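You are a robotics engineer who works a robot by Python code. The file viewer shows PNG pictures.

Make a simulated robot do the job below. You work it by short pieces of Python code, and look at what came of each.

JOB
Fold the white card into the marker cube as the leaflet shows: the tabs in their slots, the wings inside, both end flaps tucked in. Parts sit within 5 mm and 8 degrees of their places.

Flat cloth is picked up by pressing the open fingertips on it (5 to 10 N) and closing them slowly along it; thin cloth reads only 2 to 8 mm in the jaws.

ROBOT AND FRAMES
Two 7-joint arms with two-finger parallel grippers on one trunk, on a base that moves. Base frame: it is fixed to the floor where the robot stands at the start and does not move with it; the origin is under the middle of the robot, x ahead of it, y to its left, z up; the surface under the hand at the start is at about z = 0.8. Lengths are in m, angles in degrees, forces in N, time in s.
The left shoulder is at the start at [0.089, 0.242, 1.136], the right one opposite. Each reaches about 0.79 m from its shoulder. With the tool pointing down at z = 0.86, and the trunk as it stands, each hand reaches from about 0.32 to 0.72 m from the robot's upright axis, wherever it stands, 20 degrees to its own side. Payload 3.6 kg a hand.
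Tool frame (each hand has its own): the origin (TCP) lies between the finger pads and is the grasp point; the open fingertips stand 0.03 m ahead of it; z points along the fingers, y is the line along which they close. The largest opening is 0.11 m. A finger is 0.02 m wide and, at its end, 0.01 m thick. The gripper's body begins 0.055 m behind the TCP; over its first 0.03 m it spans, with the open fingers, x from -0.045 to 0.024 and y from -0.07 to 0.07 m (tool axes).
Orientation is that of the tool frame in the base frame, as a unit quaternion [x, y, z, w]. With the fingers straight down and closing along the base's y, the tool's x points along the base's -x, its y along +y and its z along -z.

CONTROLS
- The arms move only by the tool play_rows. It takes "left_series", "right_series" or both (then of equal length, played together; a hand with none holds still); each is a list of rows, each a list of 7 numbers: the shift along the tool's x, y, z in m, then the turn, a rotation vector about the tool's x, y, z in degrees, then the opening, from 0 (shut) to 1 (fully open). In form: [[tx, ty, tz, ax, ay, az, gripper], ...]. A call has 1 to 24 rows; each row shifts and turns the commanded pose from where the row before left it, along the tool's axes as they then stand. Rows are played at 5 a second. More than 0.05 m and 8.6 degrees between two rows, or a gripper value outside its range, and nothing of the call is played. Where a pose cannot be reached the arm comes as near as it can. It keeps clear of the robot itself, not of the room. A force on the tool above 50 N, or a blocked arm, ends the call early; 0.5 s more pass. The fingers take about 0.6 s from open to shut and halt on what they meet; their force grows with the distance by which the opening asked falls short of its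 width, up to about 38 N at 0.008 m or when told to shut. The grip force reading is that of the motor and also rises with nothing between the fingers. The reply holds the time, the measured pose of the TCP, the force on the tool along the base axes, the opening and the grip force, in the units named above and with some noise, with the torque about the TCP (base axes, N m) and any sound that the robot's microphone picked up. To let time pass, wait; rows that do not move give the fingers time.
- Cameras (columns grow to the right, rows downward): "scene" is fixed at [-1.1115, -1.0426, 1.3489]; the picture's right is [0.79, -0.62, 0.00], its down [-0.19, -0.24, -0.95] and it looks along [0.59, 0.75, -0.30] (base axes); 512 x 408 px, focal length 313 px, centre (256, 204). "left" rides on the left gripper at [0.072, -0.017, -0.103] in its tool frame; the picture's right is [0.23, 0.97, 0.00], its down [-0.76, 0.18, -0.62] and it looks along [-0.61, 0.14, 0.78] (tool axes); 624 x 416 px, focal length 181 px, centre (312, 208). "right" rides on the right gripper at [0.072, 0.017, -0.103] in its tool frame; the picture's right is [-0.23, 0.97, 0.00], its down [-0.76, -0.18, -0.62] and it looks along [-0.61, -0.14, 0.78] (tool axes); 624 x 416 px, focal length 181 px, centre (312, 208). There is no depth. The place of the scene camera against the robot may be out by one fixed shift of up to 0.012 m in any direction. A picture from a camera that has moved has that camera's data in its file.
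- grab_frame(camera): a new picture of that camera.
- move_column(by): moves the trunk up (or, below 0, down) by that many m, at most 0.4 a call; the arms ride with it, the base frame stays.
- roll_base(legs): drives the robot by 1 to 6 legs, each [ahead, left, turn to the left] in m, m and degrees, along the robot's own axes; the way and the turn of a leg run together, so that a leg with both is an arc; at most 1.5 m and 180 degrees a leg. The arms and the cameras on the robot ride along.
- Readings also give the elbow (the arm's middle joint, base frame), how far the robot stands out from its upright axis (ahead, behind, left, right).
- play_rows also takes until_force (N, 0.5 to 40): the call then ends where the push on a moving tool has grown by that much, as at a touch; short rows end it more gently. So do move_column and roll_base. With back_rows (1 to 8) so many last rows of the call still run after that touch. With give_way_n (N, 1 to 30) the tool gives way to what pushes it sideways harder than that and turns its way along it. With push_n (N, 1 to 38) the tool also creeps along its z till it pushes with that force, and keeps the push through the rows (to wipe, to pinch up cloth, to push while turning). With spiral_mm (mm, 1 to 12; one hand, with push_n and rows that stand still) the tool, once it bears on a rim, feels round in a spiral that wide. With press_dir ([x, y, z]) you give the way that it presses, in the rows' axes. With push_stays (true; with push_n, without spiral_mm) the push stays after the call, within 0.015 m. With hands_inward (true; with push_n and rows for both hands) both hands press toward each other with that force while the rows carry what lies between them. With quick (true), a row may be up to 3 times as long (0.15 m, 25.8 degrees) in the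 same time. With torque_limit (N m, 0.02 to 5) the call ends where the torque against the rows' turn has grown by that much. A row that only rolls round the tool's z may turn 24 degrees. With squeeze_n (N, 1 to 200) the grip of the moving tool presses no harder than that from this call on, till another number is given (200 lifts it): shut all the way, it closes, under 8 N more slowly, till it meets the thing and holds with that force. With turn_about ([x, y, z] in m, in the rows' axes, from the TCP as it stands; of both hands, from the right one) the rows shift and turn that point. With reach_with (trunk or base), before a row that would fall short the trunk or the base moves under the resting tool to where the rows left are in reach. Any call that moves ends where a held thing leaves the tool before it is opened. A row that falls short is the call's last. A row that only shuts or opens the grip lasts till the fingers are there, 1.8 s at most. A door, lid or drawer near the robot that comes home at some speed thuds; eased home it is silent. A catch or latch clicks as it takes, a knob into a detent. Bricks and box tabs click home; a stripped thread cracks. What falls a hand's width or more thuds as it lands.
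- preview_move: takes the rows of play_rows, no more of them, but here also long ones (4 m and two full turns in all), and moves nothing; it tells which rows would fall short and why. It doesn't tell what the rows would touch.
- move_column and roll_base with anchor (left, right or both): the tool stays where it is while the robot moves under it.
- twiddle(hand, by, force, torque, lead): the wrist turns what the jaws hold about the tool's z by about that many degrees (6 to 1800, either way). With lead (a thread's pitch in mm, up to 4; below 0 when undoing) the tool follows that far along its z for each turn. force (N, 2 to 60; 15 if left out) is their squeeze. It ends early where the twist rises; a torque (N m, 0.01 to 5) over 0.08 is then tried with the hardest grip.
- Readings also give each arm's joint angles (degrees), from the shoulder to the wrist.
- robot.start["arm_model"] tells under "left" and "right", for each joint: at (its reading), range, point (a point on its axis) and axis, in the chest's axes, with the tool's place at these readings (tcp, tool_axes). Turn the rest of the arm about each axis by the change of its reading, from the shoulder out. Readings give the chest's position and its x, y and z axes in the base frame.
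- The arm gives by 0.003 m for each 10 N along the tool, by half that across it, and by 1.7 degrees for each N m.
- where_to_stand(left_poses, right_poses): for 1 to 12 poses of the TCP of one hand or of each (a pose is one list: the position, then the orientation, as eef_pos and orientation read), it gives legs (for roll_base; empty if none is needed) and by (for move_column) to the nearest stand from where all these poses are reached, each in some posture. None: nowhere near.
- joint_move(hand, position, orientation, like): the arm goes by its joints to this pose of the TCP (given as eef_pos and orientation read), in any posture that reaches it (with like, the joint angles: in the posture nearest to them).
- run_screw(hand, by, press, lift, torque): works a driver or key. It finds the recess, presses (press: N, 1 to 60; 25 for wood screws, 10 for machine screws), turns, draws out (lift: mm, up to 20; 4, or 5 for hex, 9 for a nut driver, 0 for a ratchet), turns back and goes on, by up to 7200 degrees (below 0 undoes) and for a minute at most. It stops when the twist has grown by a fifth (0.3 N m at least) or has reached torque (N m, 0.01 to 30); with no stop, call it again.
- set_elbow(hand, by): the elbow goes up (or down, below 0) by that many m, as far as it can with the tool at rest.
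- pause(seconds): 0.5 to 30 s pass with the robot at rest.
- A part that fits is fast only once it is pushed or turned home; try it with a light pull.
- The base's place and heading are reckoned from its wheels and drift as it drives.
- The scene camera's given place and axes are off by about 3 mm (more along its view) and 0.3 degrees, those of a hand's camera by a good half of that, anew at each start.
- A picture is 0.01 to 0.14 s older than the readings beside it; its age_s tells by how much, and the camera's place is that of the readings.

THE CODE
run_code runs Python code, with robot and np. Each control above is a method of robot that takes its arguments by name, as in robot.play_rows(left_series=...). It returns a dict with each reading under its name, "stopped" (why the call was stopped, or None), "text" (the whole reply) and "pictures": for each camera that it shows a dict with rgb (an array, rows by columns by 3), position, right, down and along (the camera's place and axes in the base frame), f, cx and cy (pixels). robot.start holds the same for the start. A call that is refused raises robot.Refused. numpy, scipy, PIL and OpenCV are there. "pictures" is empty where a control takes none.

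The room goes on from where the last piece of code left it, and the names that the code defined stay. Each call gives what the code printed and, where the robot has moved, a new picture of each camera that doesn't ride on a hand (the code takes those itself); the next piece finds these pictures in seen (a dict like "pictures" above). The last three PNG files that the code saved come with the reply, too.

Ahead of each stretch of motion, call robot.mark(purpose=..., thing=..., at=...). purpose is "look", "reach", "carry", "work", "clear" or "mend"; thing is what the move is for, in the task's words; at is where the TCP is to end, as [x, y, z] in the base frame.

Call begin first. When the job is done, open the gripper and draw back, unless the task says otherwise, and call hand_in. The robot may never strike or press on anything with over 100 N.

Request:
begin()

```text
The code runs in /workdir/runs/start0.
t: 0.0
left_eef_pos: [0.3864, 0.1395, 1.1363]
left_orientation: [0.001, 1.0, 0.001, 0.0]
left_wrist_force: [0.0, -0.7, -0.8]
left_moment: [-0.02, -0.03, 0.01]
left_opening: 0.1099
left_finger_force: 0.1
left_joint angles: [140.5, 38.3, -98.0, 116.0, 161.6, -112.4, 112.9]
left_elbow: [0.2962, 0.4115, 1.2994]
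right_eef_pos: [0.3794, -0.1614, 1.0684]
right_orientation: [0.0, 1.0, 0.0, 0.0]
right_wrist_force: [0.1, 0.6, -0.4]
right_moment: [-0.01, -0.01, -0.02]
right_opening: 0.1097
right_finger_force: 0.2
right_joint angles: [122.7, 45.0, -88.2, 126.1, -106.3, 116.2, -136.5]
right_elbow: [0.3129, -0.4424, 1.2276]
trunk travel left (down, up): [-0.253, 0.51]
robot x, y, heading: [-0.0013, -0.0014, 0.3]
stands out: [0.444, 0.27, 0.477, 0.504]
chest position: [0.0695, 0.001, 1.1389]
chest axes: [[0.9811, 0.0, -0.1937], [0.0, 1.0, 0.0], [0.1937, 0.0, 0.9811]]
at 0 s; pictures: scene
```

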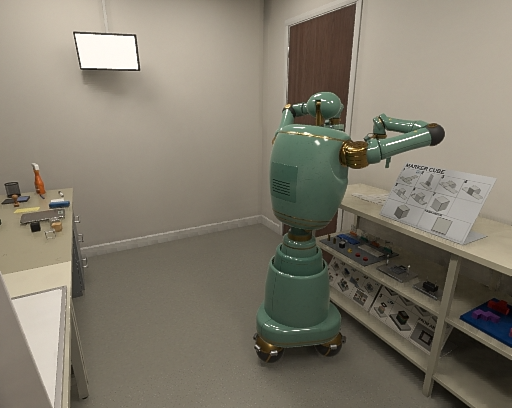

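```python
from PIL import Image
import os
print(robot.start.keys())
def save(p,name,scale=1):
    im=Image.fromarray(p['rgb'])
    if scale!=1: im=im.resize((int(im.width*scale),int(im.height*scale)),Image.LANCZOS)
    im.save(name)
L=robot.grab_frame(camera='left');R=robot.grab_frame(camera='right')
print(L['text'])
pl=L['pictures']['left'];pr=R['pictures']['right']
for p in (pl,pr): print({k:v for k,v in p.items() if k!='rgb'})
save(pl,'l.png',2);save(pr,'r.png',2)
save(robot.start['pictures']['scene'],'s.png',3)
print(robot.start['arm_model'])
```

```text
dict_keys(['stopped', 'text', 't', 'left_eef_pos', 'left_orientation', 'left_wrist_force', 'left_moment', 'left_opening', 'left_finger_force', 'left_joint angles', 'left_elbow', 'right_eef_pos', 'right_orientation', 'right_wrist_force', 'right_moment', 'right_opening', 'right_finger_force', 'right_joint angles', 'right_elbow', 'trunk travel left (down, up)', 'robot x, y, heading', 'stands out', 'chest position', 'chest axes', 'pictures', 'arm_model'])
taken
{'position': array([0.3162, 0.1239, 1.2389]), 'right': array([-2.285e-01,  9.736e-01,  2.000e-04]), 'down': array([0.7631, 0.1789, 0.6211]), 'along': array([ 0.6047,  0.1421, -0.7837]), 'f': 181.0, 'cx': 312.0, 'cy': 208.0, 'age_s': 0.039}
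{'position': array([ 0.3056, -0.1443,  1.1727]), 'right': array([ 2.268e-01,  9.739e-01, -9.000e-04]), 'down': array([ 0.7617, -0.1768,  0.6235]), 'along': array([ 0.607 , -0.142 , -0.7819]), 'f': 181.0, 'cx': 312.0, 'cy': 208.0, 'age_s': 0.057}
{'left': {'at': [140.48, 38.34, -97.96, 115.99, 161.63, -112.44, 112.93], 'range': [[-66.0, 170.0], [-23.0, 147.0], [-147.0, 147.0], [2.0, 144.0], [-164.0, 164.0], [-164.0, 164.0], [-172.0, 172.0]], 'point': [[0.0193, 0.1737, 0.0002], [0.0193, 0.2417, 0.0002], [0.066, 0.2998, 0.0568], [0.1895, 0.4126, 0.2003], [0.23, 0.3295, 0.2286], [0.2748, 0.1396, 0.2446], [0.2854, 0.1396, 0.1907]], 'axis': [[0.0, -1.0, 0.0], [-0.7718, 0.0, 0.6359], [-0.4988, -0.6203, -0.6054], [0.7097, 0.1086, -0.6961], [-0.2287, 0.9701, -0.0818], [-0.8795, 0.3366, 0.3364], [-0.1934, -0.0001, 0.9811]], 'slides': [False, False, False, False, False, False, False], 'tcp': [0.3115, 0.1396, 0.0582], 'tool_axes': [[-0.9811, -0.0008, -0.1934], [-0.0008, 1.0, -0.0001], [0.1934, 0.0001, -0.9811]]}, 'right': {'at': [122.71, 44.98, -88.16, 126.13, -106.31, 116.19, -136.45], 'range': [[-66.0, 170.0], [-23.0, 147.0], [-147.0, 147.0], [2.0, 144.0], [-164.0, 164.0], [-164.0, 164.0], [-172.0, 172.0]], 'point': [[0.0193, -0.1737, 0.0002], [0.0193, -0.2417, 0.0002], [0.075, -0.3079, 0.036], [0.2218, -0.4416, 0.1315], [0.2563, -0.3551, 0.1572], [0.2789, -0.1616, 0.1777], [0.2895, -0.1616, 0.1237]], 'axis': [[0.0, -1.0, 0.0], [0.5409, 0.0, -0.8411], [0.5949, -0.7069, 0.3826], [-0.5596, -0.0226, 0.8284], [0.1152, 0.9878, 0.1048], [-0.4883, 0.6276, -0.6063], [0.1936, -0.0002, -0.9811]], 'slides': [False, False, False, False, False, False, False], 'tcp': [0.3157, -0.1617, -0.0087], 'tool_axes': [[-0.9811, 0.0002, -0.1936], [0.0002, 1.0, -0.0002], [0.1936, -0.0002, -0.9811]]}}
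at 0 s; pictures: l.png, r.png, s.png
```

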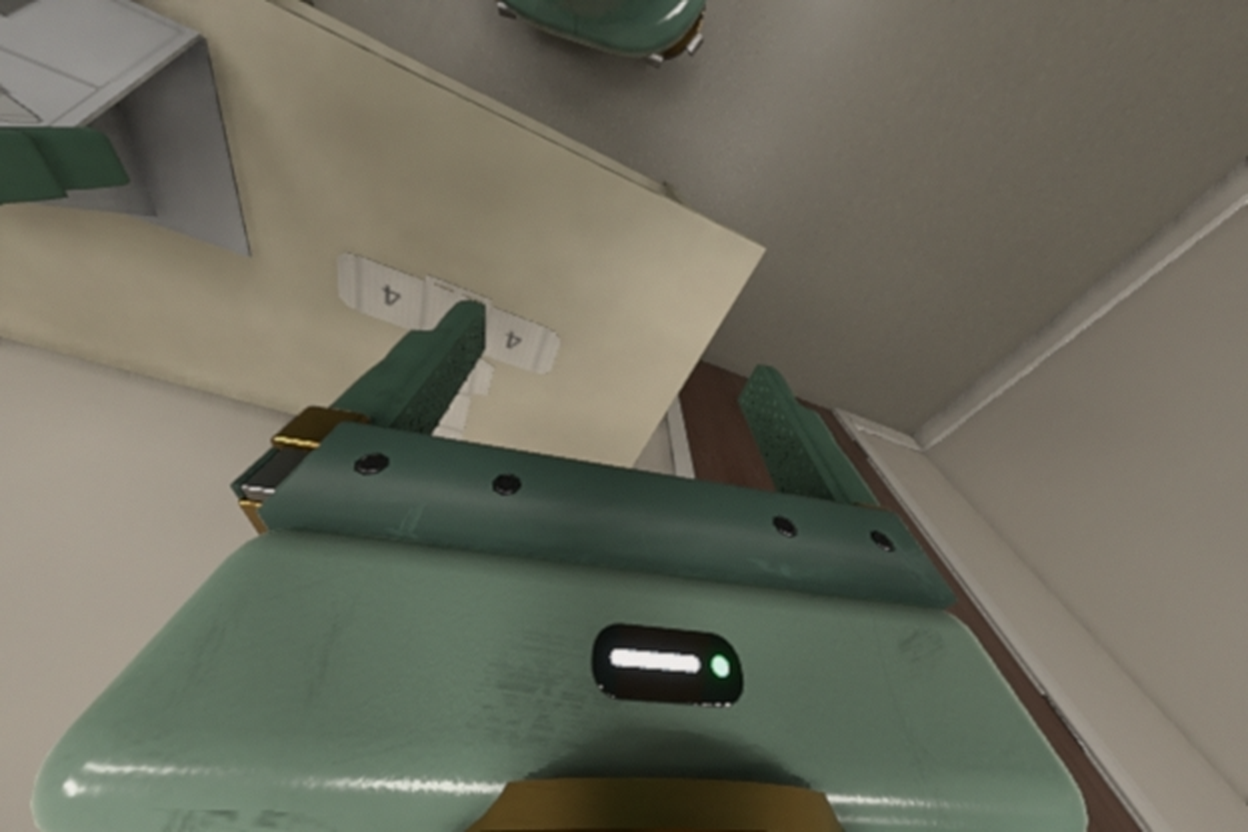

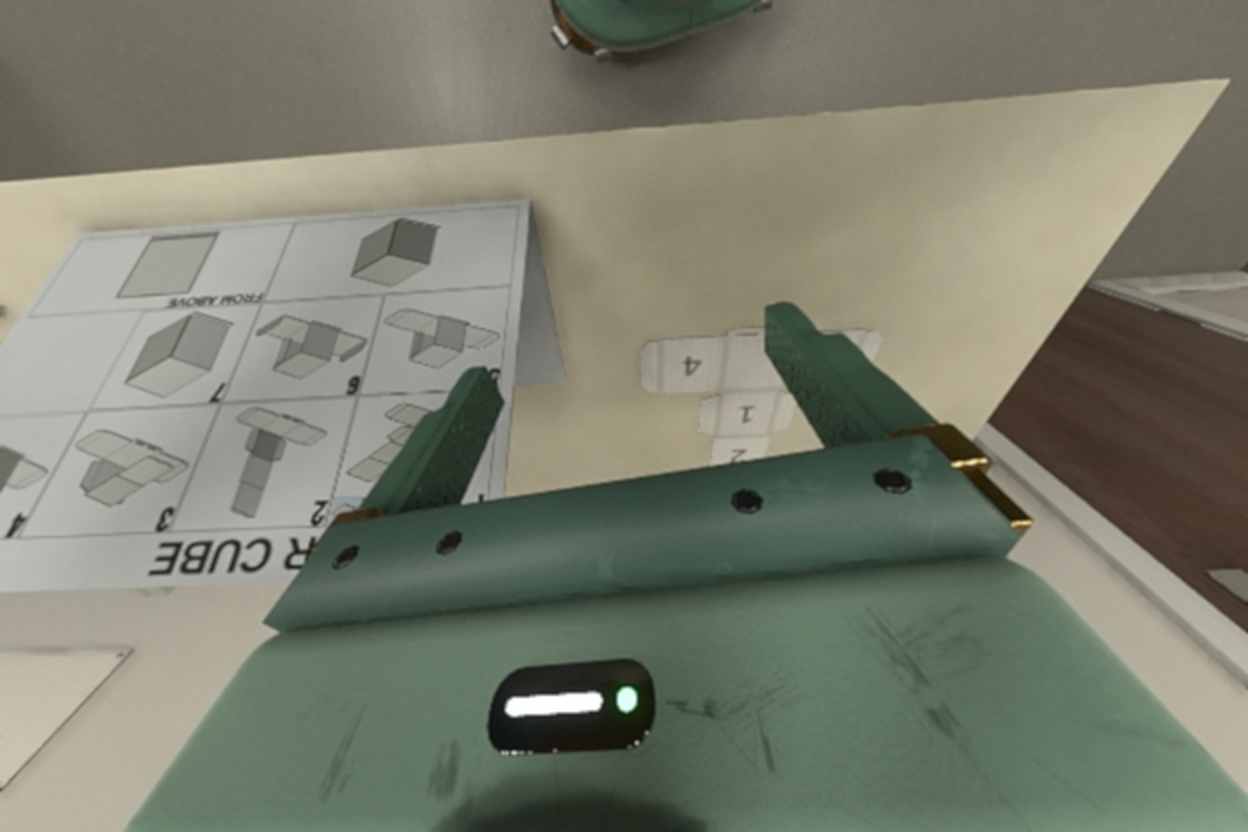

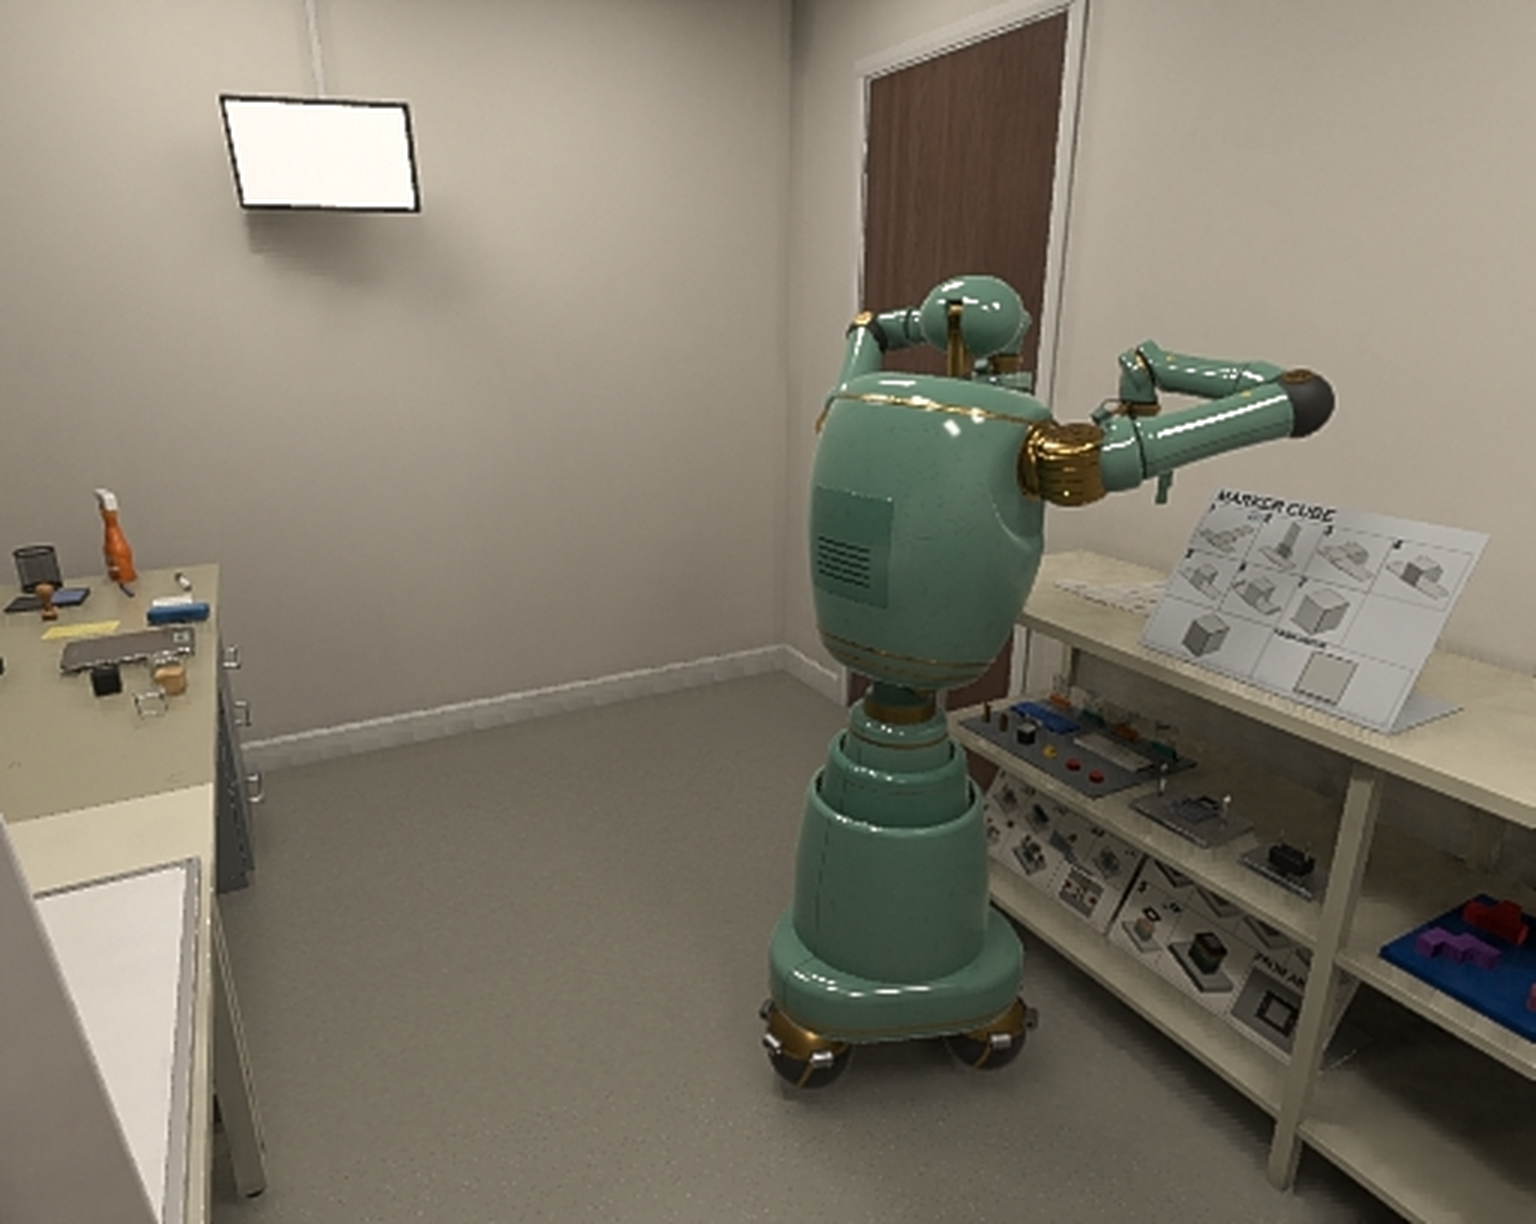

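```python
import cv2
from scipy.spatial.transform import Rotation as Rot
def grab(cam,n=1):
    ps=[robot.grab_frame(camera=cam)['pictures'][cam] for _ in range(n)]
    p=dict(ps[-1]); p['rgb']=np.mean([q['rgb'].astype(float) for q in ps],0).round().astype(np.uint8)
    for k in ('position','right','down','along'): p[k]=np.mean([q[k] for q in ps],0)
    return p
def proj(p,X):
    X=np.asarray(X,float)-p['position']
    z=X@p['along']
    return np.stack([p['cx']+p['f']*(X@p['right'])/z,p['cy']+p['f']*(X@p['down'])/z],-1)
def ray(p,u,v):
    d=np.array(p['along'])+(u-p['cx'])/p['f']*np.array(p['right'])+(v-p['cy'])/p['f']*np.array(p['down'])
    return d/np.linalg.norm(d)
def onz(p,u,v,z):
    d=ray(p,u,v);return p['position']+d*(z-p['position'][2])/d[2]
def tri(obs):
    A=np.zeros((3,3));b=np.zeros(3)
    for p,u,v in obs:
        d=ray(p,u,v);M=np.eye(3)-np.outer(d,d);A+=M;b+=M@p['position']
    X=np.linalg.solve(A,b)
    return X,[np.round(proj(p,X)-[u,v],1) for p,u,v in obs]
def ortho(p,z,x0,x1,y0,y1,res=0.0005,grid=0.05):
    xs=np.arange(x1,x0,-res);ys=np.arange(y1,y0,-res)
    X,Y=np.meshgrid(xs,ys,indexing='ij')
    uv=proj(p,np.stack([X,Y,np.full_like(X,z)],-1)).astype(np.float32)
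    im=cv2.remap(p['rgb'],uv[...,0],uv[...,1],cv2.INTER_CUBIC)
    if grid:
        for x in np.arange(np.ceil(x0/grid)*grid,x1,grid):
            r=int(round((x1-x)/res));cv2.line(im,(0,r),(12,r),(255,0,0),1);cv2.putText(im,'%.2f'%x,(14,r+4),0,0.4,(255,0,0),1)
            for y in np.arange(np.ceil(y0/grid)*grid,y1,grid):
                c=int(round((y1-y)/res));cv2.circle(im,(c,r),1,(255,0,0),-1)
        for y in np.arange(np.ceil(y0/grid)*grid,y1,grid):
            c=int(round((y1-y)/res));cv2.line(im,(c,0),(c,12),(255,0,0),1);cv2.putText(im,'%.2f'%y,(c-15,24),0,0.4,(255,0,0),1)
    return im
pl=grab('left',6);pr=grab('right',6);ps=grab('scene',6)
pl0,pr0,ps0=pl,pr,ps
print(tri([(pl,765/2,249/2),(pr,1228/2,79/2)]))
print(tri([(pl,391/2,296/2),(pr,691/2,366/2)]))
print(tri([(pl,249/2,256/2),(pr,565/2,382/2)]))
Image.fromarray(np.hstack([ortho(pl,0.8,0.25,0.8,-0.25,0.25,0.0008),ortho(pr,0.8,0.25,0.8,-0.25,0.25,0.0008)])).save('o.png')
Image.fromarray(pr['rgb'][90:310,0:290][::-1,::-1]).resize((290*5,220*5),Image.LANCZOS).save('r.png')
Image.fromarray(ps['rgb'][155:250,345:505]).resize((160*9,95*9),Image.LANCZOS).save('s.png')
```

```text
(array([0.38173816, 0.30275982, 0.80271087]), [array([ 0.3, -0.5]), array([-0.6,  1. ])])
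(array([ 0.53793755, -0.11733952,  0.80045721]), [array([-0.1,  0.3]), array([ 0. , -0.3])])
(array([ 0.52723404, -0.27085285,  0.79759061]), [array([-0.1,  0.3]), array([ 0. , -0.3])])
at 0 s; pictures: o.png, r.png, s.png
```

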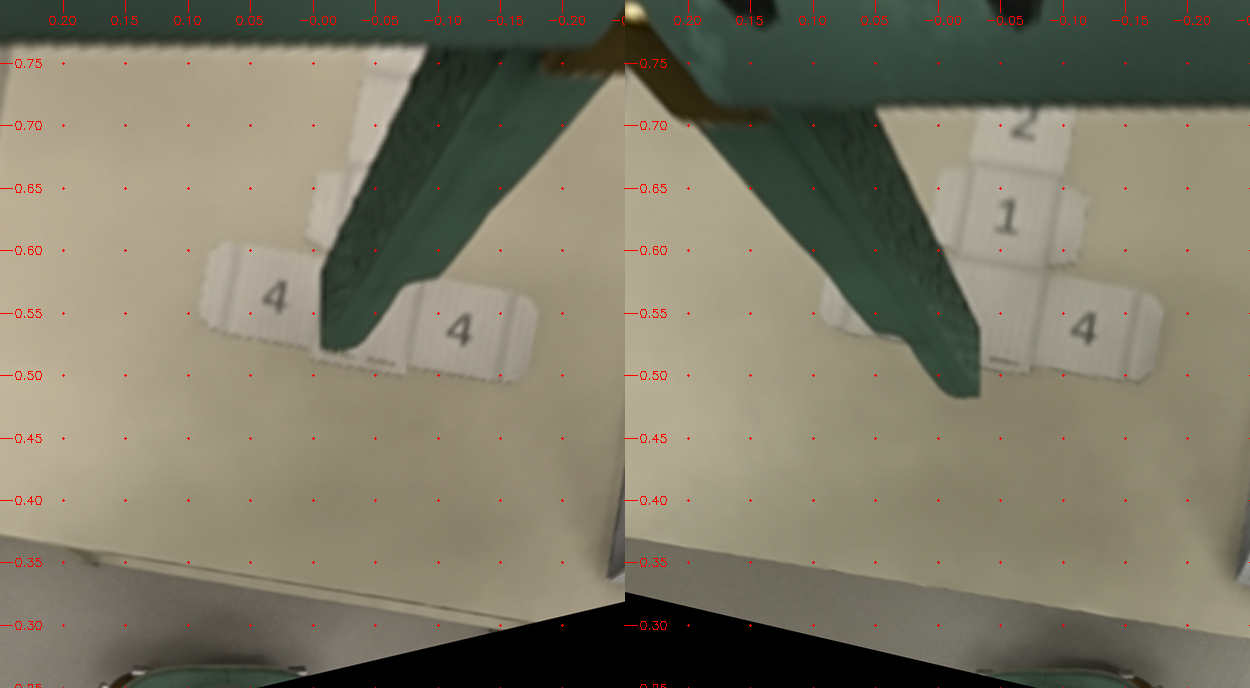

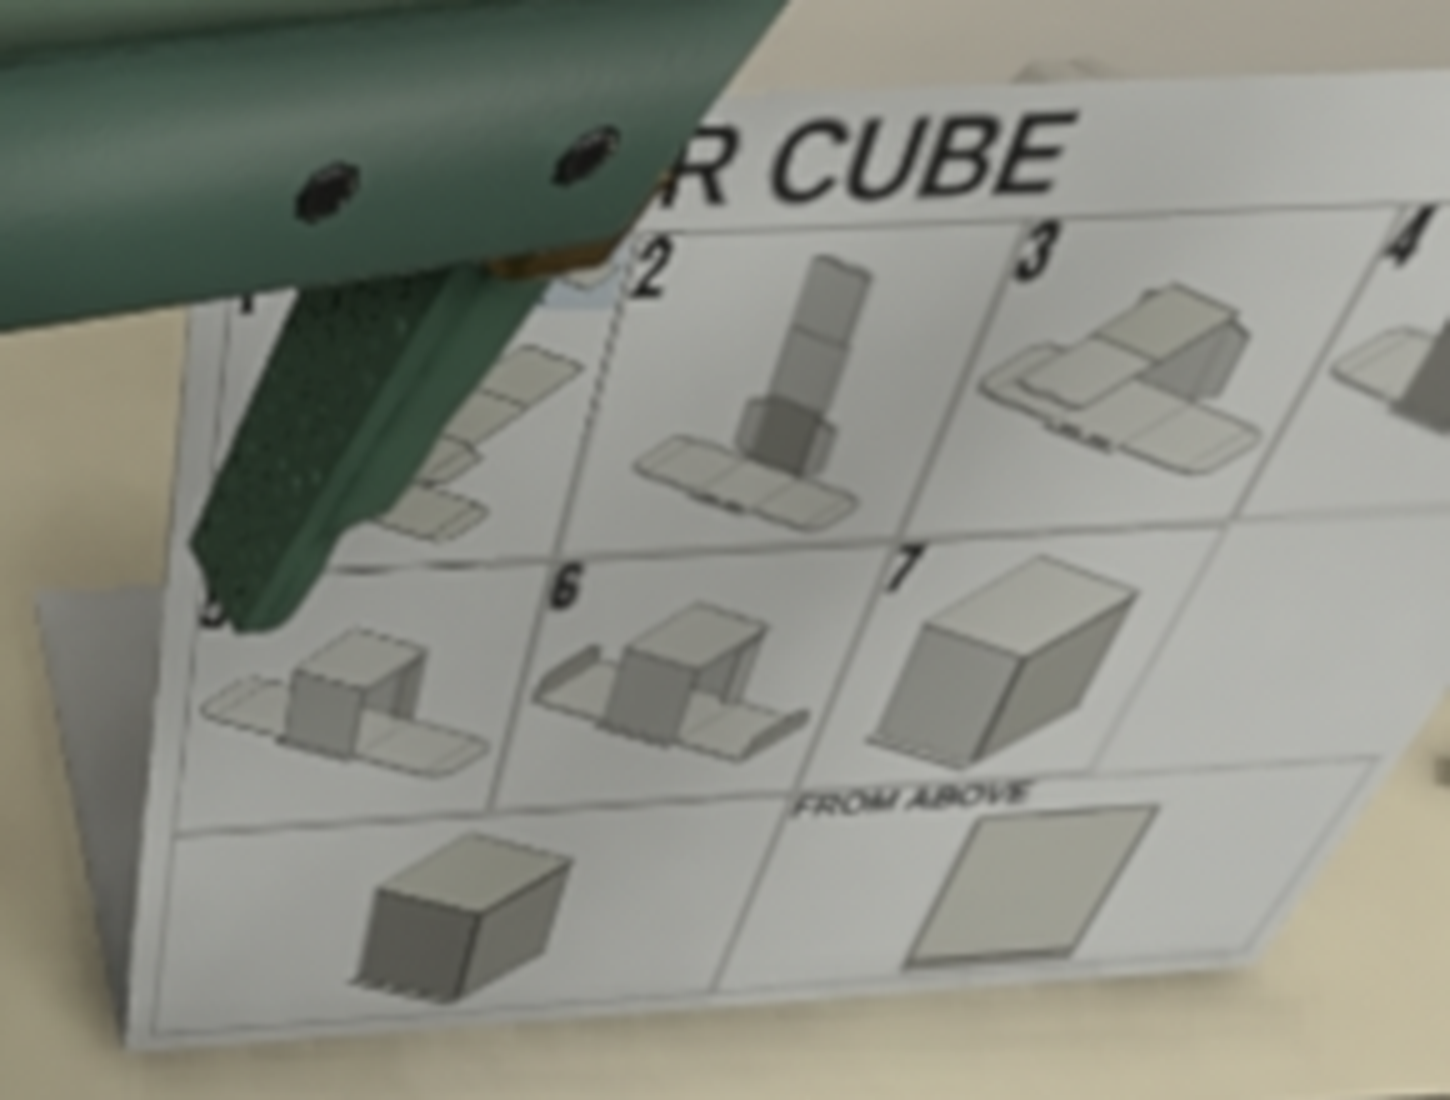

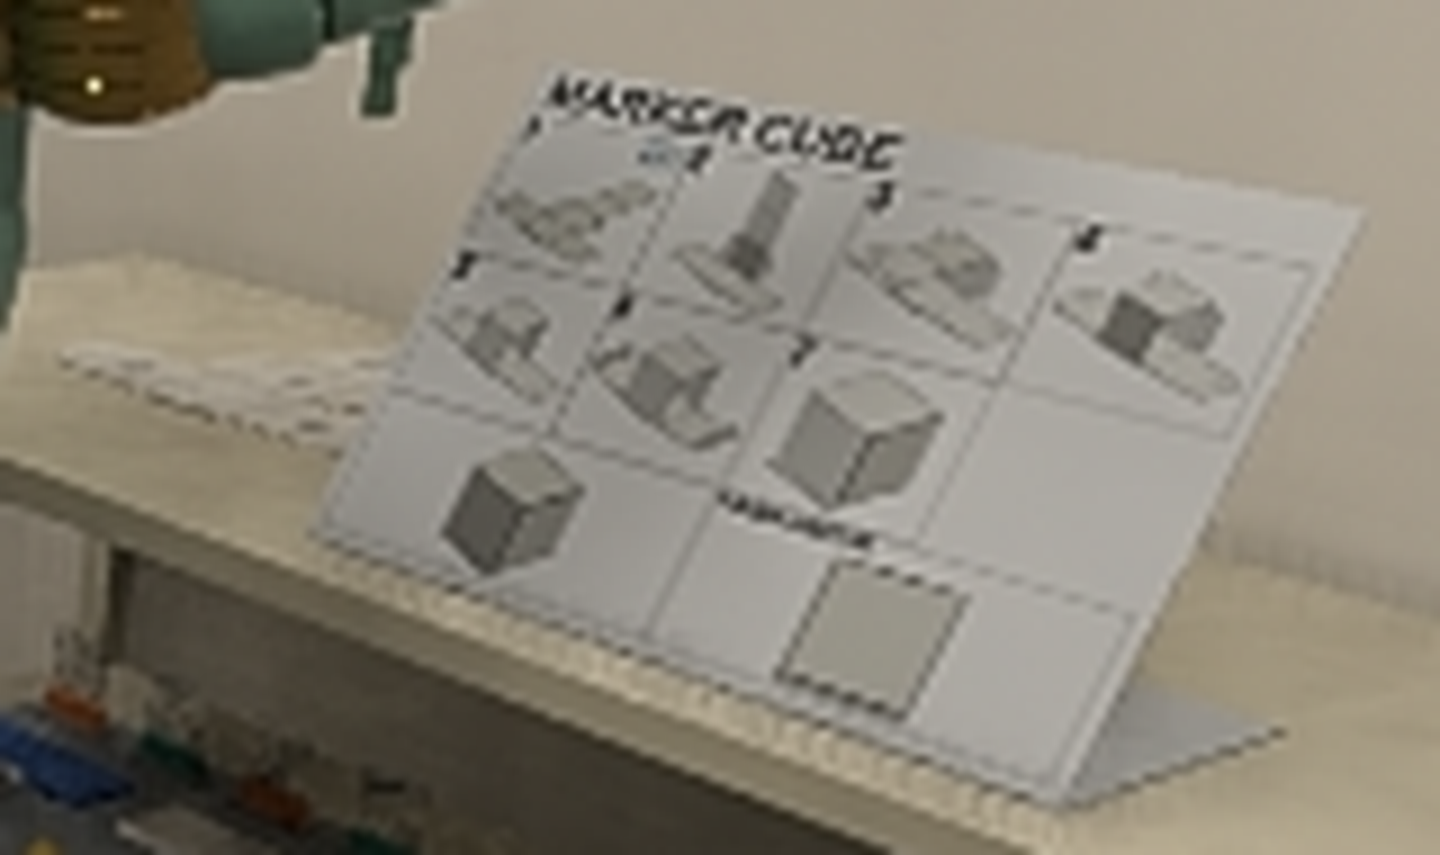

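```python
np.set_printoptions(precision=4,suppress=True)
for i in range(3):
    g=robot.grab_frame(camera='right');print(g.keys(),g['pictures']['right']['position'],g['pictures']['right']['along'])
print('table far edge',onz(pl0,0,170,0.8),onz(pl0,145,205,0.8))
print('table left edge',onz(pl0,765/2,249/2,0.8),onz(pl0,635/2,466/2,0.8))
print('leaflet bottom left',onz(pr0,529/2,199/2,0.8),'bottom right',onz(pr0,79/2,234/2,0.8))
a=onz(pr0,529/2,199/2,0.8);b=onz(pr0,79/2,234/2,0.8)
E,_=tri([(pr0,290-1078/5,310-112/5),(ps0,345+903/9,155+135/9)]);print(E,_)
n=np.cross(b-a,E-a);n/=np.linalg.norm(n)
d=ray(ps0,345+552/9,155+62/9);TL=ps0['position']+d*((a-ps0['position'])@n)/(d@n);print('top left',TL)
d=ray(ps0,345+1368/9,155+210/9);TR=ps0['position']+d*((a-ps0['position'])@n)/(d@n);print('top right',TR)
LEAF=np.array([a,b,TR,TL])
r=robot.preview_move(right_series=[[-0.30,0.10,0.12,0,0,0,1]]);print(r)
r=robot.preview_move(right_series=[[-0.40,0.085,0.236,0,0,0,1]]);print(r['text'])
```

```text
dict_keys(['stopped', 'text', 'taken', 'pictures']) [ 0.3056 -0.1443  1.1727] [ 0.607  -0.142  -0.7819]
dict_keys(['stopped', 'text', 'taken', 'pictures']) [ 0.3056 -0.1443  1.1727] [ 0.607  -0.142  -0.7819]
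dict_keys(['stopped', 'text', 'taken', 'pictures']) [ 0.3056 -0.1443  1.1727] [ 0.607  -0.142  -0.7819]
table far edge [ 0.7186 -0.6314  0.8   ] [ 0.7599 -0.2956  0.8   ]
table left edge [0.3833 0.3039 0.8   ] [0.7584 0.2474 0.8   ]
leaflet bottom left [ 0.3349 -0.2384  0.8   ] bottom right [ 0.2656 -0.6619  0.8   ]
[ 0.4426 -0.4637  1.0624] [array([ 1.7, -2. ]), array([ 0.3, -0.5])]
top left [ 0.4774 -0.2611  1.0654]
top right [ 0.4095 -0.6699  1.0636]
{'stopped': None, 'text': 'right hand would fall short: row 1 (row 1: joint 7 at its end (1 is at the shoulder); short by 0.04 m and 0.0 degrees; the last pose is in reach with the trunk moved by -0.05 m; with reach_with the robot looks for a place from which the rows are in reach)', 'right hand would fall short': 'row 1 (row 1: joint 7 at its end (1 is at the shoulder); short by 0.04 m and 0.0 degrees; the last pose is in reach with the trunk moved by -0.05 m; with reach_with the robot looks for a place from which the rows are in reach)', 'pictures': {}}
right hand would fall short: row 1 (row 1: joint 7 at its end (1 is at the shoulder); short by 0.149 m and 0.0 degrees; no clear posture reaches the last pose from here; it does with the base 0.1 m ahead and 0.0 to the left and the trunk moved by -0.15; with reach_with the robot looks for a place from which the rows are in reach)
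at 0 s; pictures: scene
```

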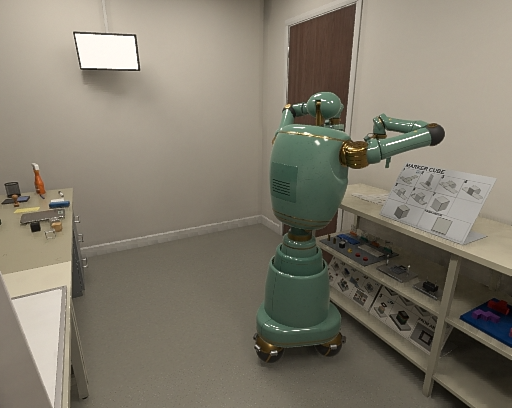

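```python
from scipy.optimize import least_squares
AM=robot.start['arm_model']
ST=dict(robot.start)
def chest(st=None):
    st=st or ST
    return np.array(st['chest position']),np.array(st['chest axes']).T
def fk(hand,q,ch=None,pts=False):
    m=AM[hand];R=np.eye(3);t=np.zeros(3);P=[]
    for i in range(7):
        a=np.array(m['axis'][i]);a=a/np.linalg.norm(a);p=np.array(m['point'][i])
        P.append(R@p+t)
        th=np.radians(q[i]-m['at'][i]);K=np.array([[0,-a[2],a[1]],[a[2],0,-a[0]],[-a[1],a[0],0]])
        Ri=np.eye(3)+np.sin(th)*K+(1-np.cos(th))*K@K
        t=R@(p-Ri@p)+t;R=R@Ri
    cp,cR=ch or chest()
    pos=cp+cR@(R@np.array(m['tcp'])+t);RR=cR@R@np.array(m['tool_axes']).T
    if pts: return pos,RR,np.array([cp+cR@p for p in P])
    return pos,RR
for h in ('left','right'): print(fk(h,AM[h]['at'],pts=True))
for x in (0.6,0.65,0.7,0.75,0.8,0.85):
    print(x,robot.where_to_stand(right_poses=[[x,-0.07,0.83,0,1,0,0]])['text'])
Image.fromarray(ortho(pl0,0.8,0.25,1.0,-0.7,0.35,0.001)).save('o.png')
```

```text
(array([0.3864, 0.1406, 1.1357]), array([[-1.    , -0.0008, -0.0003],
       [-0.0008,  1.    ,  0.0001],
       [ 0.0003,  0.0001, -1.    ]]), array([[0.0885, 0.1747, 1.1354],
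       [0.0885, 0.2427, 1.1354],
       [0.1453, 0.3008, 1.1818],
       [0.2942, 0.4136, 1.2987],
       [0.3394, 0.3305, 1.3186],
       [0.3865, 0.1406, 1.3256],
       [0.3864, 0.1406, 1.2707]]))
(array([ 0.3775, -0.1607,  1.0692]), array([[-1.0001,  0.0002, -0.0001],
       [ 0.0002,  1.    , -0.0002],
       [ 0.0001, -0.0002, -1.0001]]), array([[ 0.0885, -0.1727,  1.1354],
       [ 0.0885, -0.2407,  1.1354],
       [ 0.1501, -0.3069,  1.1597],
       [ 0.3126, -0.4406,  1.225 ],
       [ 0.3514, -0.3541,  1.2435],
       [ 0.3775, -0.1606,  1.2592],
       [ 0.3775, -0.1606,  1.2042]]))
0.6 legs: [[0.075, 0.0, 0.0]]
by: 0.0
0.65 legs: [[0.075, 0.0, 0.0]]
by: -0.1
0.7 legs: [[0.075, 0.0, 0.0], [0.0, 0.0, 15.0]]
by: -0.1
0.75 legs: [[0.075, 0.0, 0.0], [0.0, 0.0, 30.0]]
by: -0.1
0.8 legs: [[0.075, 0.075, 0.0], [0.0, 0.0, 30.0]]
by: -0.1
0.85 legs: [[0.075, -0.075, 0.0], [0.0, 0.0, 60.0]]
by: -0.2
at 0 s; pictures: scene, o.png
```

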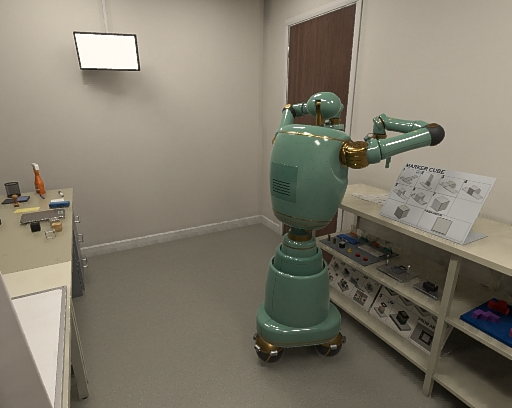

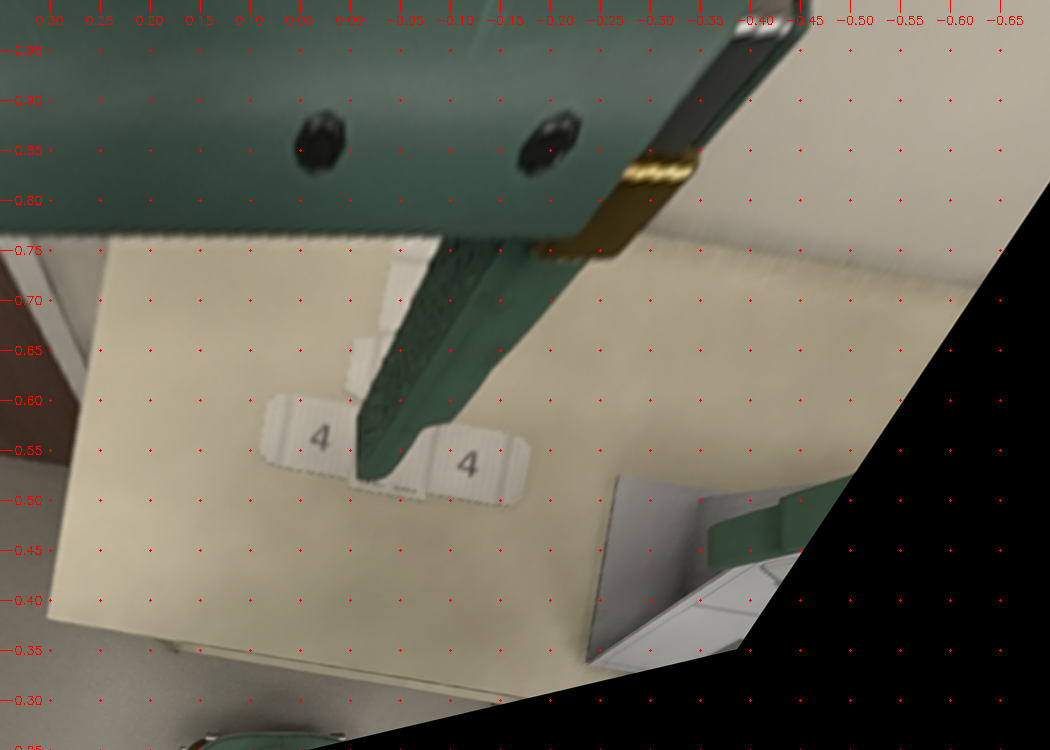

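```python
def Rz(a): return Rot.from_euler('z',a,degrees=True).as_matrix()
def Rax(ax,a): return Rot.from_rotvec(np.array(ax,float)/np.linalg.norm(ax)*np.radians(a)).as_matrix()
def fkJ(hand,q,ch):
    m=AM[hand];R=np.eye(3);t=np.zeros(3);P=[];A=[]
    cp,cR=ch
    for i in range(7):
        a=np.array(m['axis'][i]);a=a/np.linalg.norm(a);p=np.array(m['point'][i])
        P.append(cp+cR@(R@p+t));A.append(cR@R@a)
        th=np.radians(q[i]-m['at'][i]);K=np.array([[0,-a[2],a[1]],[a[2],0,-a[0]],[-a[1],a[0],0]])
        Ri=np.eye(3)+np.sin(th)*K+(1-np.cos(th))*K@K
        t=R@(p-Ri@p)+t;R=R@Ri
    pos=cp+cR@(R@np.array(m['tcp'])+t);RR=cR@R@np.array(m['tool_axes']).T
    P=np.array(P);A=np.array(A)
    return pos,RR,np.vstack([np.cross(A,pos-P).T,A.T]),P
def ik(hand,pos,R,q0,ch,it=30,null=0.1,clip=True):
    rg=np.array(AM[hand]['range']);mid=rg.mean(1);half=(rg[:,1]-rg[:,0])/2
    q=np.array(q0,float)
    for k in range(it):
        p,RR,J,P=fkJ(hand,q,ch)
        e=np.r_[pos-p,0.2*Rot.from_matrix(R@RR.T).as_rotvec()];J=J.copy();J[3:]*=0.2
        Ji=J.T@np.linalg.inv(J@J.T+1e-5*np.eye(6))
        dq=Ji@e
        if k<it-5:
            s=(q-mid)/half;dq+=(np.eye(7)-Ji@J)@(-null*s**5)
        dq*=min(1,0.3/np.abs(dq).max())
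        q=q+np.degrees(dq)
        if clip:q=np.clip(q,rg[:,0],rg[:,1])
    p,RR,J,P=fkJ(hand,q,ch)
    return q,np.linalg.norm(np.r_[pos-p,0.2*Rot.from_matrix(R@RR.T).as_rotvec()]),P
def frame(z,x):
    z=np.array(z,float);z/=np.linalg.norm(z);x=np.array(x,float);x=x-z*(x@z);x/=np.linalg.norm(x)
    return np.stack([x,np.cross(z,x),z],1)
C0=np.array([0.383,0.304,0.8]);RT=Rz(-8.8)
ch0=chest()
def chest_at(x,y,h,dz=0): return (np.array([x,y,dz])+Rz(h)@ch0[0],Rz(h)@ch0[1])
def chain(t1,t2,t3,s,L=0.075):
    a=np.radians(np.cumsum([t1,t2,t3]));l=np.array([L,L,s])
    return np.array([L/2+l@np.cos(a),0,l@np.sin(a)]),np.array([np.cos(a[2]),0,np.sin(a[2])])
cc=C0+RT@[0.075,-0.05,0];RC=Rz(-8.8+15)
b=C0+RT@[-0.33,-0.03,0];print(b)
ch=chest_at(b[0],b[1],0)
keys=[(0,0,0),(30,3,3),(60,6,6),(90,10,10),(110,20,20),(100,40,50),(90,60,80),(85,70,110),(90,85,95),(90,90,90)]
rng=np.random.default_rng(0)
def lpose(k):
    p,d=chain(*k,0.02);return cc+RC@(p+[0,0.035,0]),RC@frame([0,-1,0],-d)
sols=[]
rg=np.array(AM['left']['range'])
for i in range(25):
    q,e,P=ik('left',*lpose(keys[4]),rng.uniform(rg[:,0],rg[:,1]),ch,it=80)
    if e<1e-3 and not any(np.abs(q-s).max()<30 for s in sols): sols.append(q)
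for s in sols:
    print('branch',s.round())
    for seq in (keys[4::-1],keys[4:]):
        q=s
        for k in seq:
            q,e,P=ik('left',*lpose(k),q,ch);print('   ',k,q.round(),round(e,4),P[3].round(2))
```

```text
[0.0523 0.3248 0.8   ]
branch [   9.   12.  -31.  127. -121.   63.   49.]
    (110, 20, 20) [  13.   17.  -35.  127. -117.   55.   54.] 0.0 [0.17 0.64 0.83]
    (90, 10, 10) [  25.   15.  -31.  118. -112.   60.   95.] 0.0 [0.24 0.63 0.84]
    (60, 6, 6) [  37.   12.  -30.   96. -100.   63.  118.] 0.0 [0.3  0.62 0.87]
    (30, 3, 3) [ 47.   9. -33.  67. -86.  68. 130.] 0.0 [0.34 0.6  0.9 ]
    (0, 0, 0) [ 58.  -0. -40.  23. -74.  82. 131.] 0.0 [0.38 0.55 0.94]
    (110, 20, 20) [  13.   17.  -35.  127. -117.   55.   54.] 0.0 [0.17 0.64 0.83]
    (100, 40, 50) [  18.   25.  -44.  124. -107.   41.   14.] 0.0 [0.2  0.68 0.85]
    (90, 60, 80) [ 23.  28. -50. 119. -94.  34. -32.] 0.0 [0.22 0.69 0.86]
    (85, 70, 110) [ 25.  28. -51. 115. -87.  34. -73.] 0.0 [0.23 0.7  0.86]
    (90, 85, 95) [ 22.  28. -52. 112. -83.  33. -86.] 0.0 [0.21 0.69 0.86]
    (90, 90, 90) [ 22.  28. -53. 111. -81.  33. -89.] 0.0 [0.21 0.69 0.86]
branch [ 10.  13. -32. 127.  93. -61. -97.]
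    (110, 20, 20) [ 11.  15. -34. 127.  93. -57. -97.] 0.0 [0.17 0.63 0.83]
    (90, 10, 10) [ 26.  17. -33. 118. 100. -56. -54.] 0.0 [0.24 0.64 0.85]
    (60, 6, 6) [ 38.  14. -32.  96. 116. -61. -28.] 0.0 [0.3  0.63 0.87]
    (30, 3, 3) [ 44.   6. -26.  67. 126. -73.  -9.] 0.0 [0.33 0.58 0.89]
    (0, 0, 0) [ 56.  -6.  -9.  23. 125. -90.   4.] 0.0 [0.38 0.53 0.93]
    (110, 20, 20) [ 11.  15. -34. 127.  93. -57. -97.] 0.0 [0.17 0.63 0.83]
    (100, 40, 50) [   9.   14.  -33.  124.   95.  -58. -143.] 0.0 [0.16 0.63 0.83]
    (90, 60, 80) [  -0.  -10.  -14.  119.  100.  -91. -172.] 0.039 [0.11 0.51 0.83]
    (85, 70, 110) [  -2.  -23.    1.  116.  100. -118. -172.] 0.1609 [0.1  0.45 0.85]
    (90, 85, 95) [  -5.  -23.    3.  115.  100. -117. -172.] 0.2009 [0.09 0.45 0.85]
    (90, 90, 90) [  -6.  -23.    4.  114.  100. -117. -172.] 0.2061 [0.09 0.45 0.85]
branch [  74.   39. -105.  127.  -78.  -18.   81.]
    (110, 20, 20) [ 67.  40. -97. 127. -78. -11.  76.] 0.0 [0.35 0.75 0.99]
    (90, 10, 10) [  90.   37. -111.  118.  -98.  -23.  158.] 0.0 [0.4  0.73 1.07]
    (60, 6, 6) [ 108.   22. -136.   96.  -92.  -53.  172.] 0.1875 [0.44 0.67 1.15]
    (30, 3, 3) [  99.   11. -143.   68.  -92.  -69.  172.] 0.3797 [0.45 0.61 1.1 ]
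    (0, 0, 0) [  78.    0. -144.   28.  -94.  -83.  172.] 0.5721 [0.42 0.55 0.99]
    (110, 20, 20) [ 67.  40. -97. 127. -78. -11.  76.] 0.0 [0.35 0.75 0.99]
    (100, 40, 50) [ 65.  39. -98. 124. -93. -12.  49.] 0.0 [0.35 0.74 0.98]
    (90, 60, 80) [  67.   38. -102.  119. -107.  -16.   26.] 0.0 [0.36 0.74 0.98]
    (85, 70, 110) [  69.   37. -104.  115. -113.  -20.   -0.] 0.0 [0.36 0.73 0.99]
    (90, 85, 95) [  67.   36. -107.  112. -113.  -23.   -7.] 0.0 [0.36 0.73 0.98]
    (90, 90, 90) [  67.   35. -108.  111. -112.  -25.   -7.] 0.0 [0.36 0.72 0.98]
branch [  71.   39. -101.  127.   94.   15. -108.]
    (110, 20, 20) [  68.   40.  -98.  127.   96.   11. -110.] 0.0 [0.35 0.75 0.99]
    (90, 10, 10) [  85.   39. -105.  118.   64.   18.  -27.] 0.0 [0.39 0.74 1.05]
    (60, 6, 6) [  94.   31. -115.   96.   41.   36.   35.] 0.0 [0.42 0.71 1.09]
    (30, 3, 3) [  86.   21. -113.   67.   21.   52.   82.] 0.0 [0.43 0.66 1.04]
    (0, 0, 0) [  70.    3. -107.   23.    1.   78.  118.] 0.0 [0.4  0.56 0.97]
    (110, 20, 20) [  68.   40.  -98.  127.   96.   11. -110.] 0.0 [0.35 0.75 0.99]
    (100, 40, 50) [  57.   40.  -89.  124.   67.    4. -123.] 0.0 [0.33 0.74 0.96]
    (90, 60, 80) [  55.   39.  -88.  119.   25.    8. -124.] 0.0 [0.32 0.74 0.95]
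    (85, 70, 110) [  51.   38.  -82.  115.  -12.   11. -124.] 0.0 [0.31 0.74 0.93]
    (90, 85, 95) [  43.   36.  -77.  112.  -30.   14. -119.] 0.0 [0.29 0.73 0.91]
    (90, 90, 90) [  39.   35.  -74.  111.  -40.   17. -112.] 0.0 [0.27 0.73 0.9 ]
branch [ 57.  40. -86. 127. -40.  -2.  29.]
    (110, 20, 20) [ 57.  40. -86. 127. -40.  -2.  29.] 0.0 [0.33 0.75 0.96]
    (90, 10, 10) [ 67.  40. -84. 118. -18.   8.  53.] 0.0 [0.36 0.74 0.99]
    (60, 6, 6) [ 75.  34. -88.  96.  -5.  26.  75.] 0.0 [0.39 0.72 1.01]
    (30, 3, 3) [ 76.  23. -95.  67.  -1.  48.  97.] 0.0 [0.41 0.66 1.01]
    (0, 0, 0) [ 68.   3. -98.  23.  -9.  77. 120.] 0.0 [0.4  0.56 0.96]
    (110, 20, 20) [ 57.  40. -86. 127. -40.  -2.  29.] 0.0 [0.33 0.75 0.96]
    (100, 40, 50) [ 50.  39. -81. 124. -63.   4.   6.] 0.0 [0.31 0.74 0.94]
    (90, 60, 80) [ 36.  35. -65. 119. -76.  18. -35.] 0.0 [0.26 0.73 0.89]
    (85, 70, 110) [ 31.  32. -59. 115. -78.  26. -75.] 0.0 [0.25 0.71 0.88]
    (90, 85, 95) [ 26.  31. -57. 112. -76.  28. -88.] 0.0 [0.23 0.71 0.87]
    (90, 90, 90) [ 26.  30. -57. 111. -75.  29. -91.] 0.0 [0.23 0.7  0.87]
at 0 s; pictures: none, as the robot has not moved
```

```python
print('base front',onz(pl0,310,27,0.2),onz(pl0,310,27,0.3))
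def show(r,hands=('left','right')):
    global ST
    ST=r
    print('t',r['t'],'stopped',r['stopped'])
    for h in hands:
        print(h,r[h+'_eef_pos'],r[h+'_orientation'],'F',r[h+'_wrist_force'],'M',r[h+'_moment'],'op',r[h+'_opening'],r[h+'_finger_force'],'q',r[h+'_joint angles'],'el',r[h+'_elbow'])
    known=('stopped','text','t','pictures','trunk travel left (down, up)','robot x, y, heading','stands out','chest position','chest axes')
    for k in r:
        if k not in known and not any(k==h+s for h in('left','right') for s in('_eef_pos','_orientation','_wrist_force','_moment','_opening','_finger_force','_joint angles','_elbow')): print('  ',k,':',r[k])
robot.mark(purpose='reach',thing='white card',at=[0.537,-0.125,0.832])
r=robot.roll_base(legs=[[0.055,0.30,0]]);show(r)
r=robot.move_column(by=-0.08);show(r);print(r['text'])
pr1=grab('right',4);pl1=grab('left',4);save(pr1,'r.png',2);save(pl1,'l.png',2)
```

```text
base front [0.2009 0.0887 0.2   ] [0.212  0.0921 0.3   ]
t 1.9 stopped None
left [0.4466, 0.4374, 1.1347] [0.004, 1.0, -0.002, -0.001] F [0.7, 0.4, 0.8] M [-0.04, 0.0, -0.03] op 0.1099 0.0 q [140.4, 38.4, -97.9, 116.0, 161.6, -112.4, 112.9] el [0.3578, 0.7074, 1.3005]
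right [0.4354, 0.1354, 1.0703] [0.004, 1.0, -0.002, -0.002] F [-0.1, -0.1, 0.4] M [-0.05, 0.02, 0.01] op 0.1097 0.1 q [122.7, 44.9, -88.2, 126.1, -106.3, 116.2, -136.5] el [0.3666, -0.1472, 1.2242]
t 3.5 stopped None
left [0.4451, 0.4344, 1.0569] [0.003, 1.0, -0.001, 0.0] F [-0.7, 0.4, -0.2] M [0.03, -0.01, 0.01] op 0.1099 0.1 q [155.3, 39.0, -104.5, 121.8, 163.5, -104.6, 109.6] el [0.3583, 0.7125, 1.2451]
right [0.4345, 0.1326, 0.9908] [0.003, 1.0, -0.002, 0.001] F [-0.7, 0.0, 0.1] M [0.01, 0.03, 0.02] op 0.1097 0.0 q [127.2, 45.9, -83.9, 132.3, -104.8, 117.6, -131.3] el [0.3986, -0.1496, 1.1425]
t: 3.5
left_eef_pos: [0.4451, 0.4344, 1.0569]
left_orientation: [0.003, 1.0, -0.001, 0.0]
left_wrist_force: [-0.7, 0.4, -0.2]
left_moment: [0.03, -0.01, 0.01]
left_opening: 0.1099
left_finger_force: 0.1
left_joint angles: [155.3, 39.0, -104.5, 121.8, 163.5, -104.6, 109.6]
left_elbow: [0.3583, 0.7125, 1.2451]
right_eef_pos: [0.4345, 0.1326, 0.9908]
right_orientation: [0.003, 1.0, -0.002, 0.001]
right_wrist_force: [-0.7, 0.0, 0.1]
right_moment: [0.01, 0.03, 0.02]
right_opening: 0.1097
right_finger_force: 0.0
right_joint angles: [127.2, 45.9, -83.9, 132.3, -104.8, 117.6, -131.3]
right_elbow: [0.3986, -0.1496, 1.1425]
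trunk travel left (down, up): [-0.173, 0.59]
robot x, y, heading: [0.0571, 0.2963, -0.3]
stands out: [0.442, 0.299, 0.484, 0.51]
chest position: [0.1593, 0.2976, 1.0607]
chest axes: [[0.9588, -0.0068, -0.2839], [0.0071, 1.0, 0.0], [0.2839, -0.002, 0.9588]]
at 3 s; pictures: scene, r.png, l.png
```

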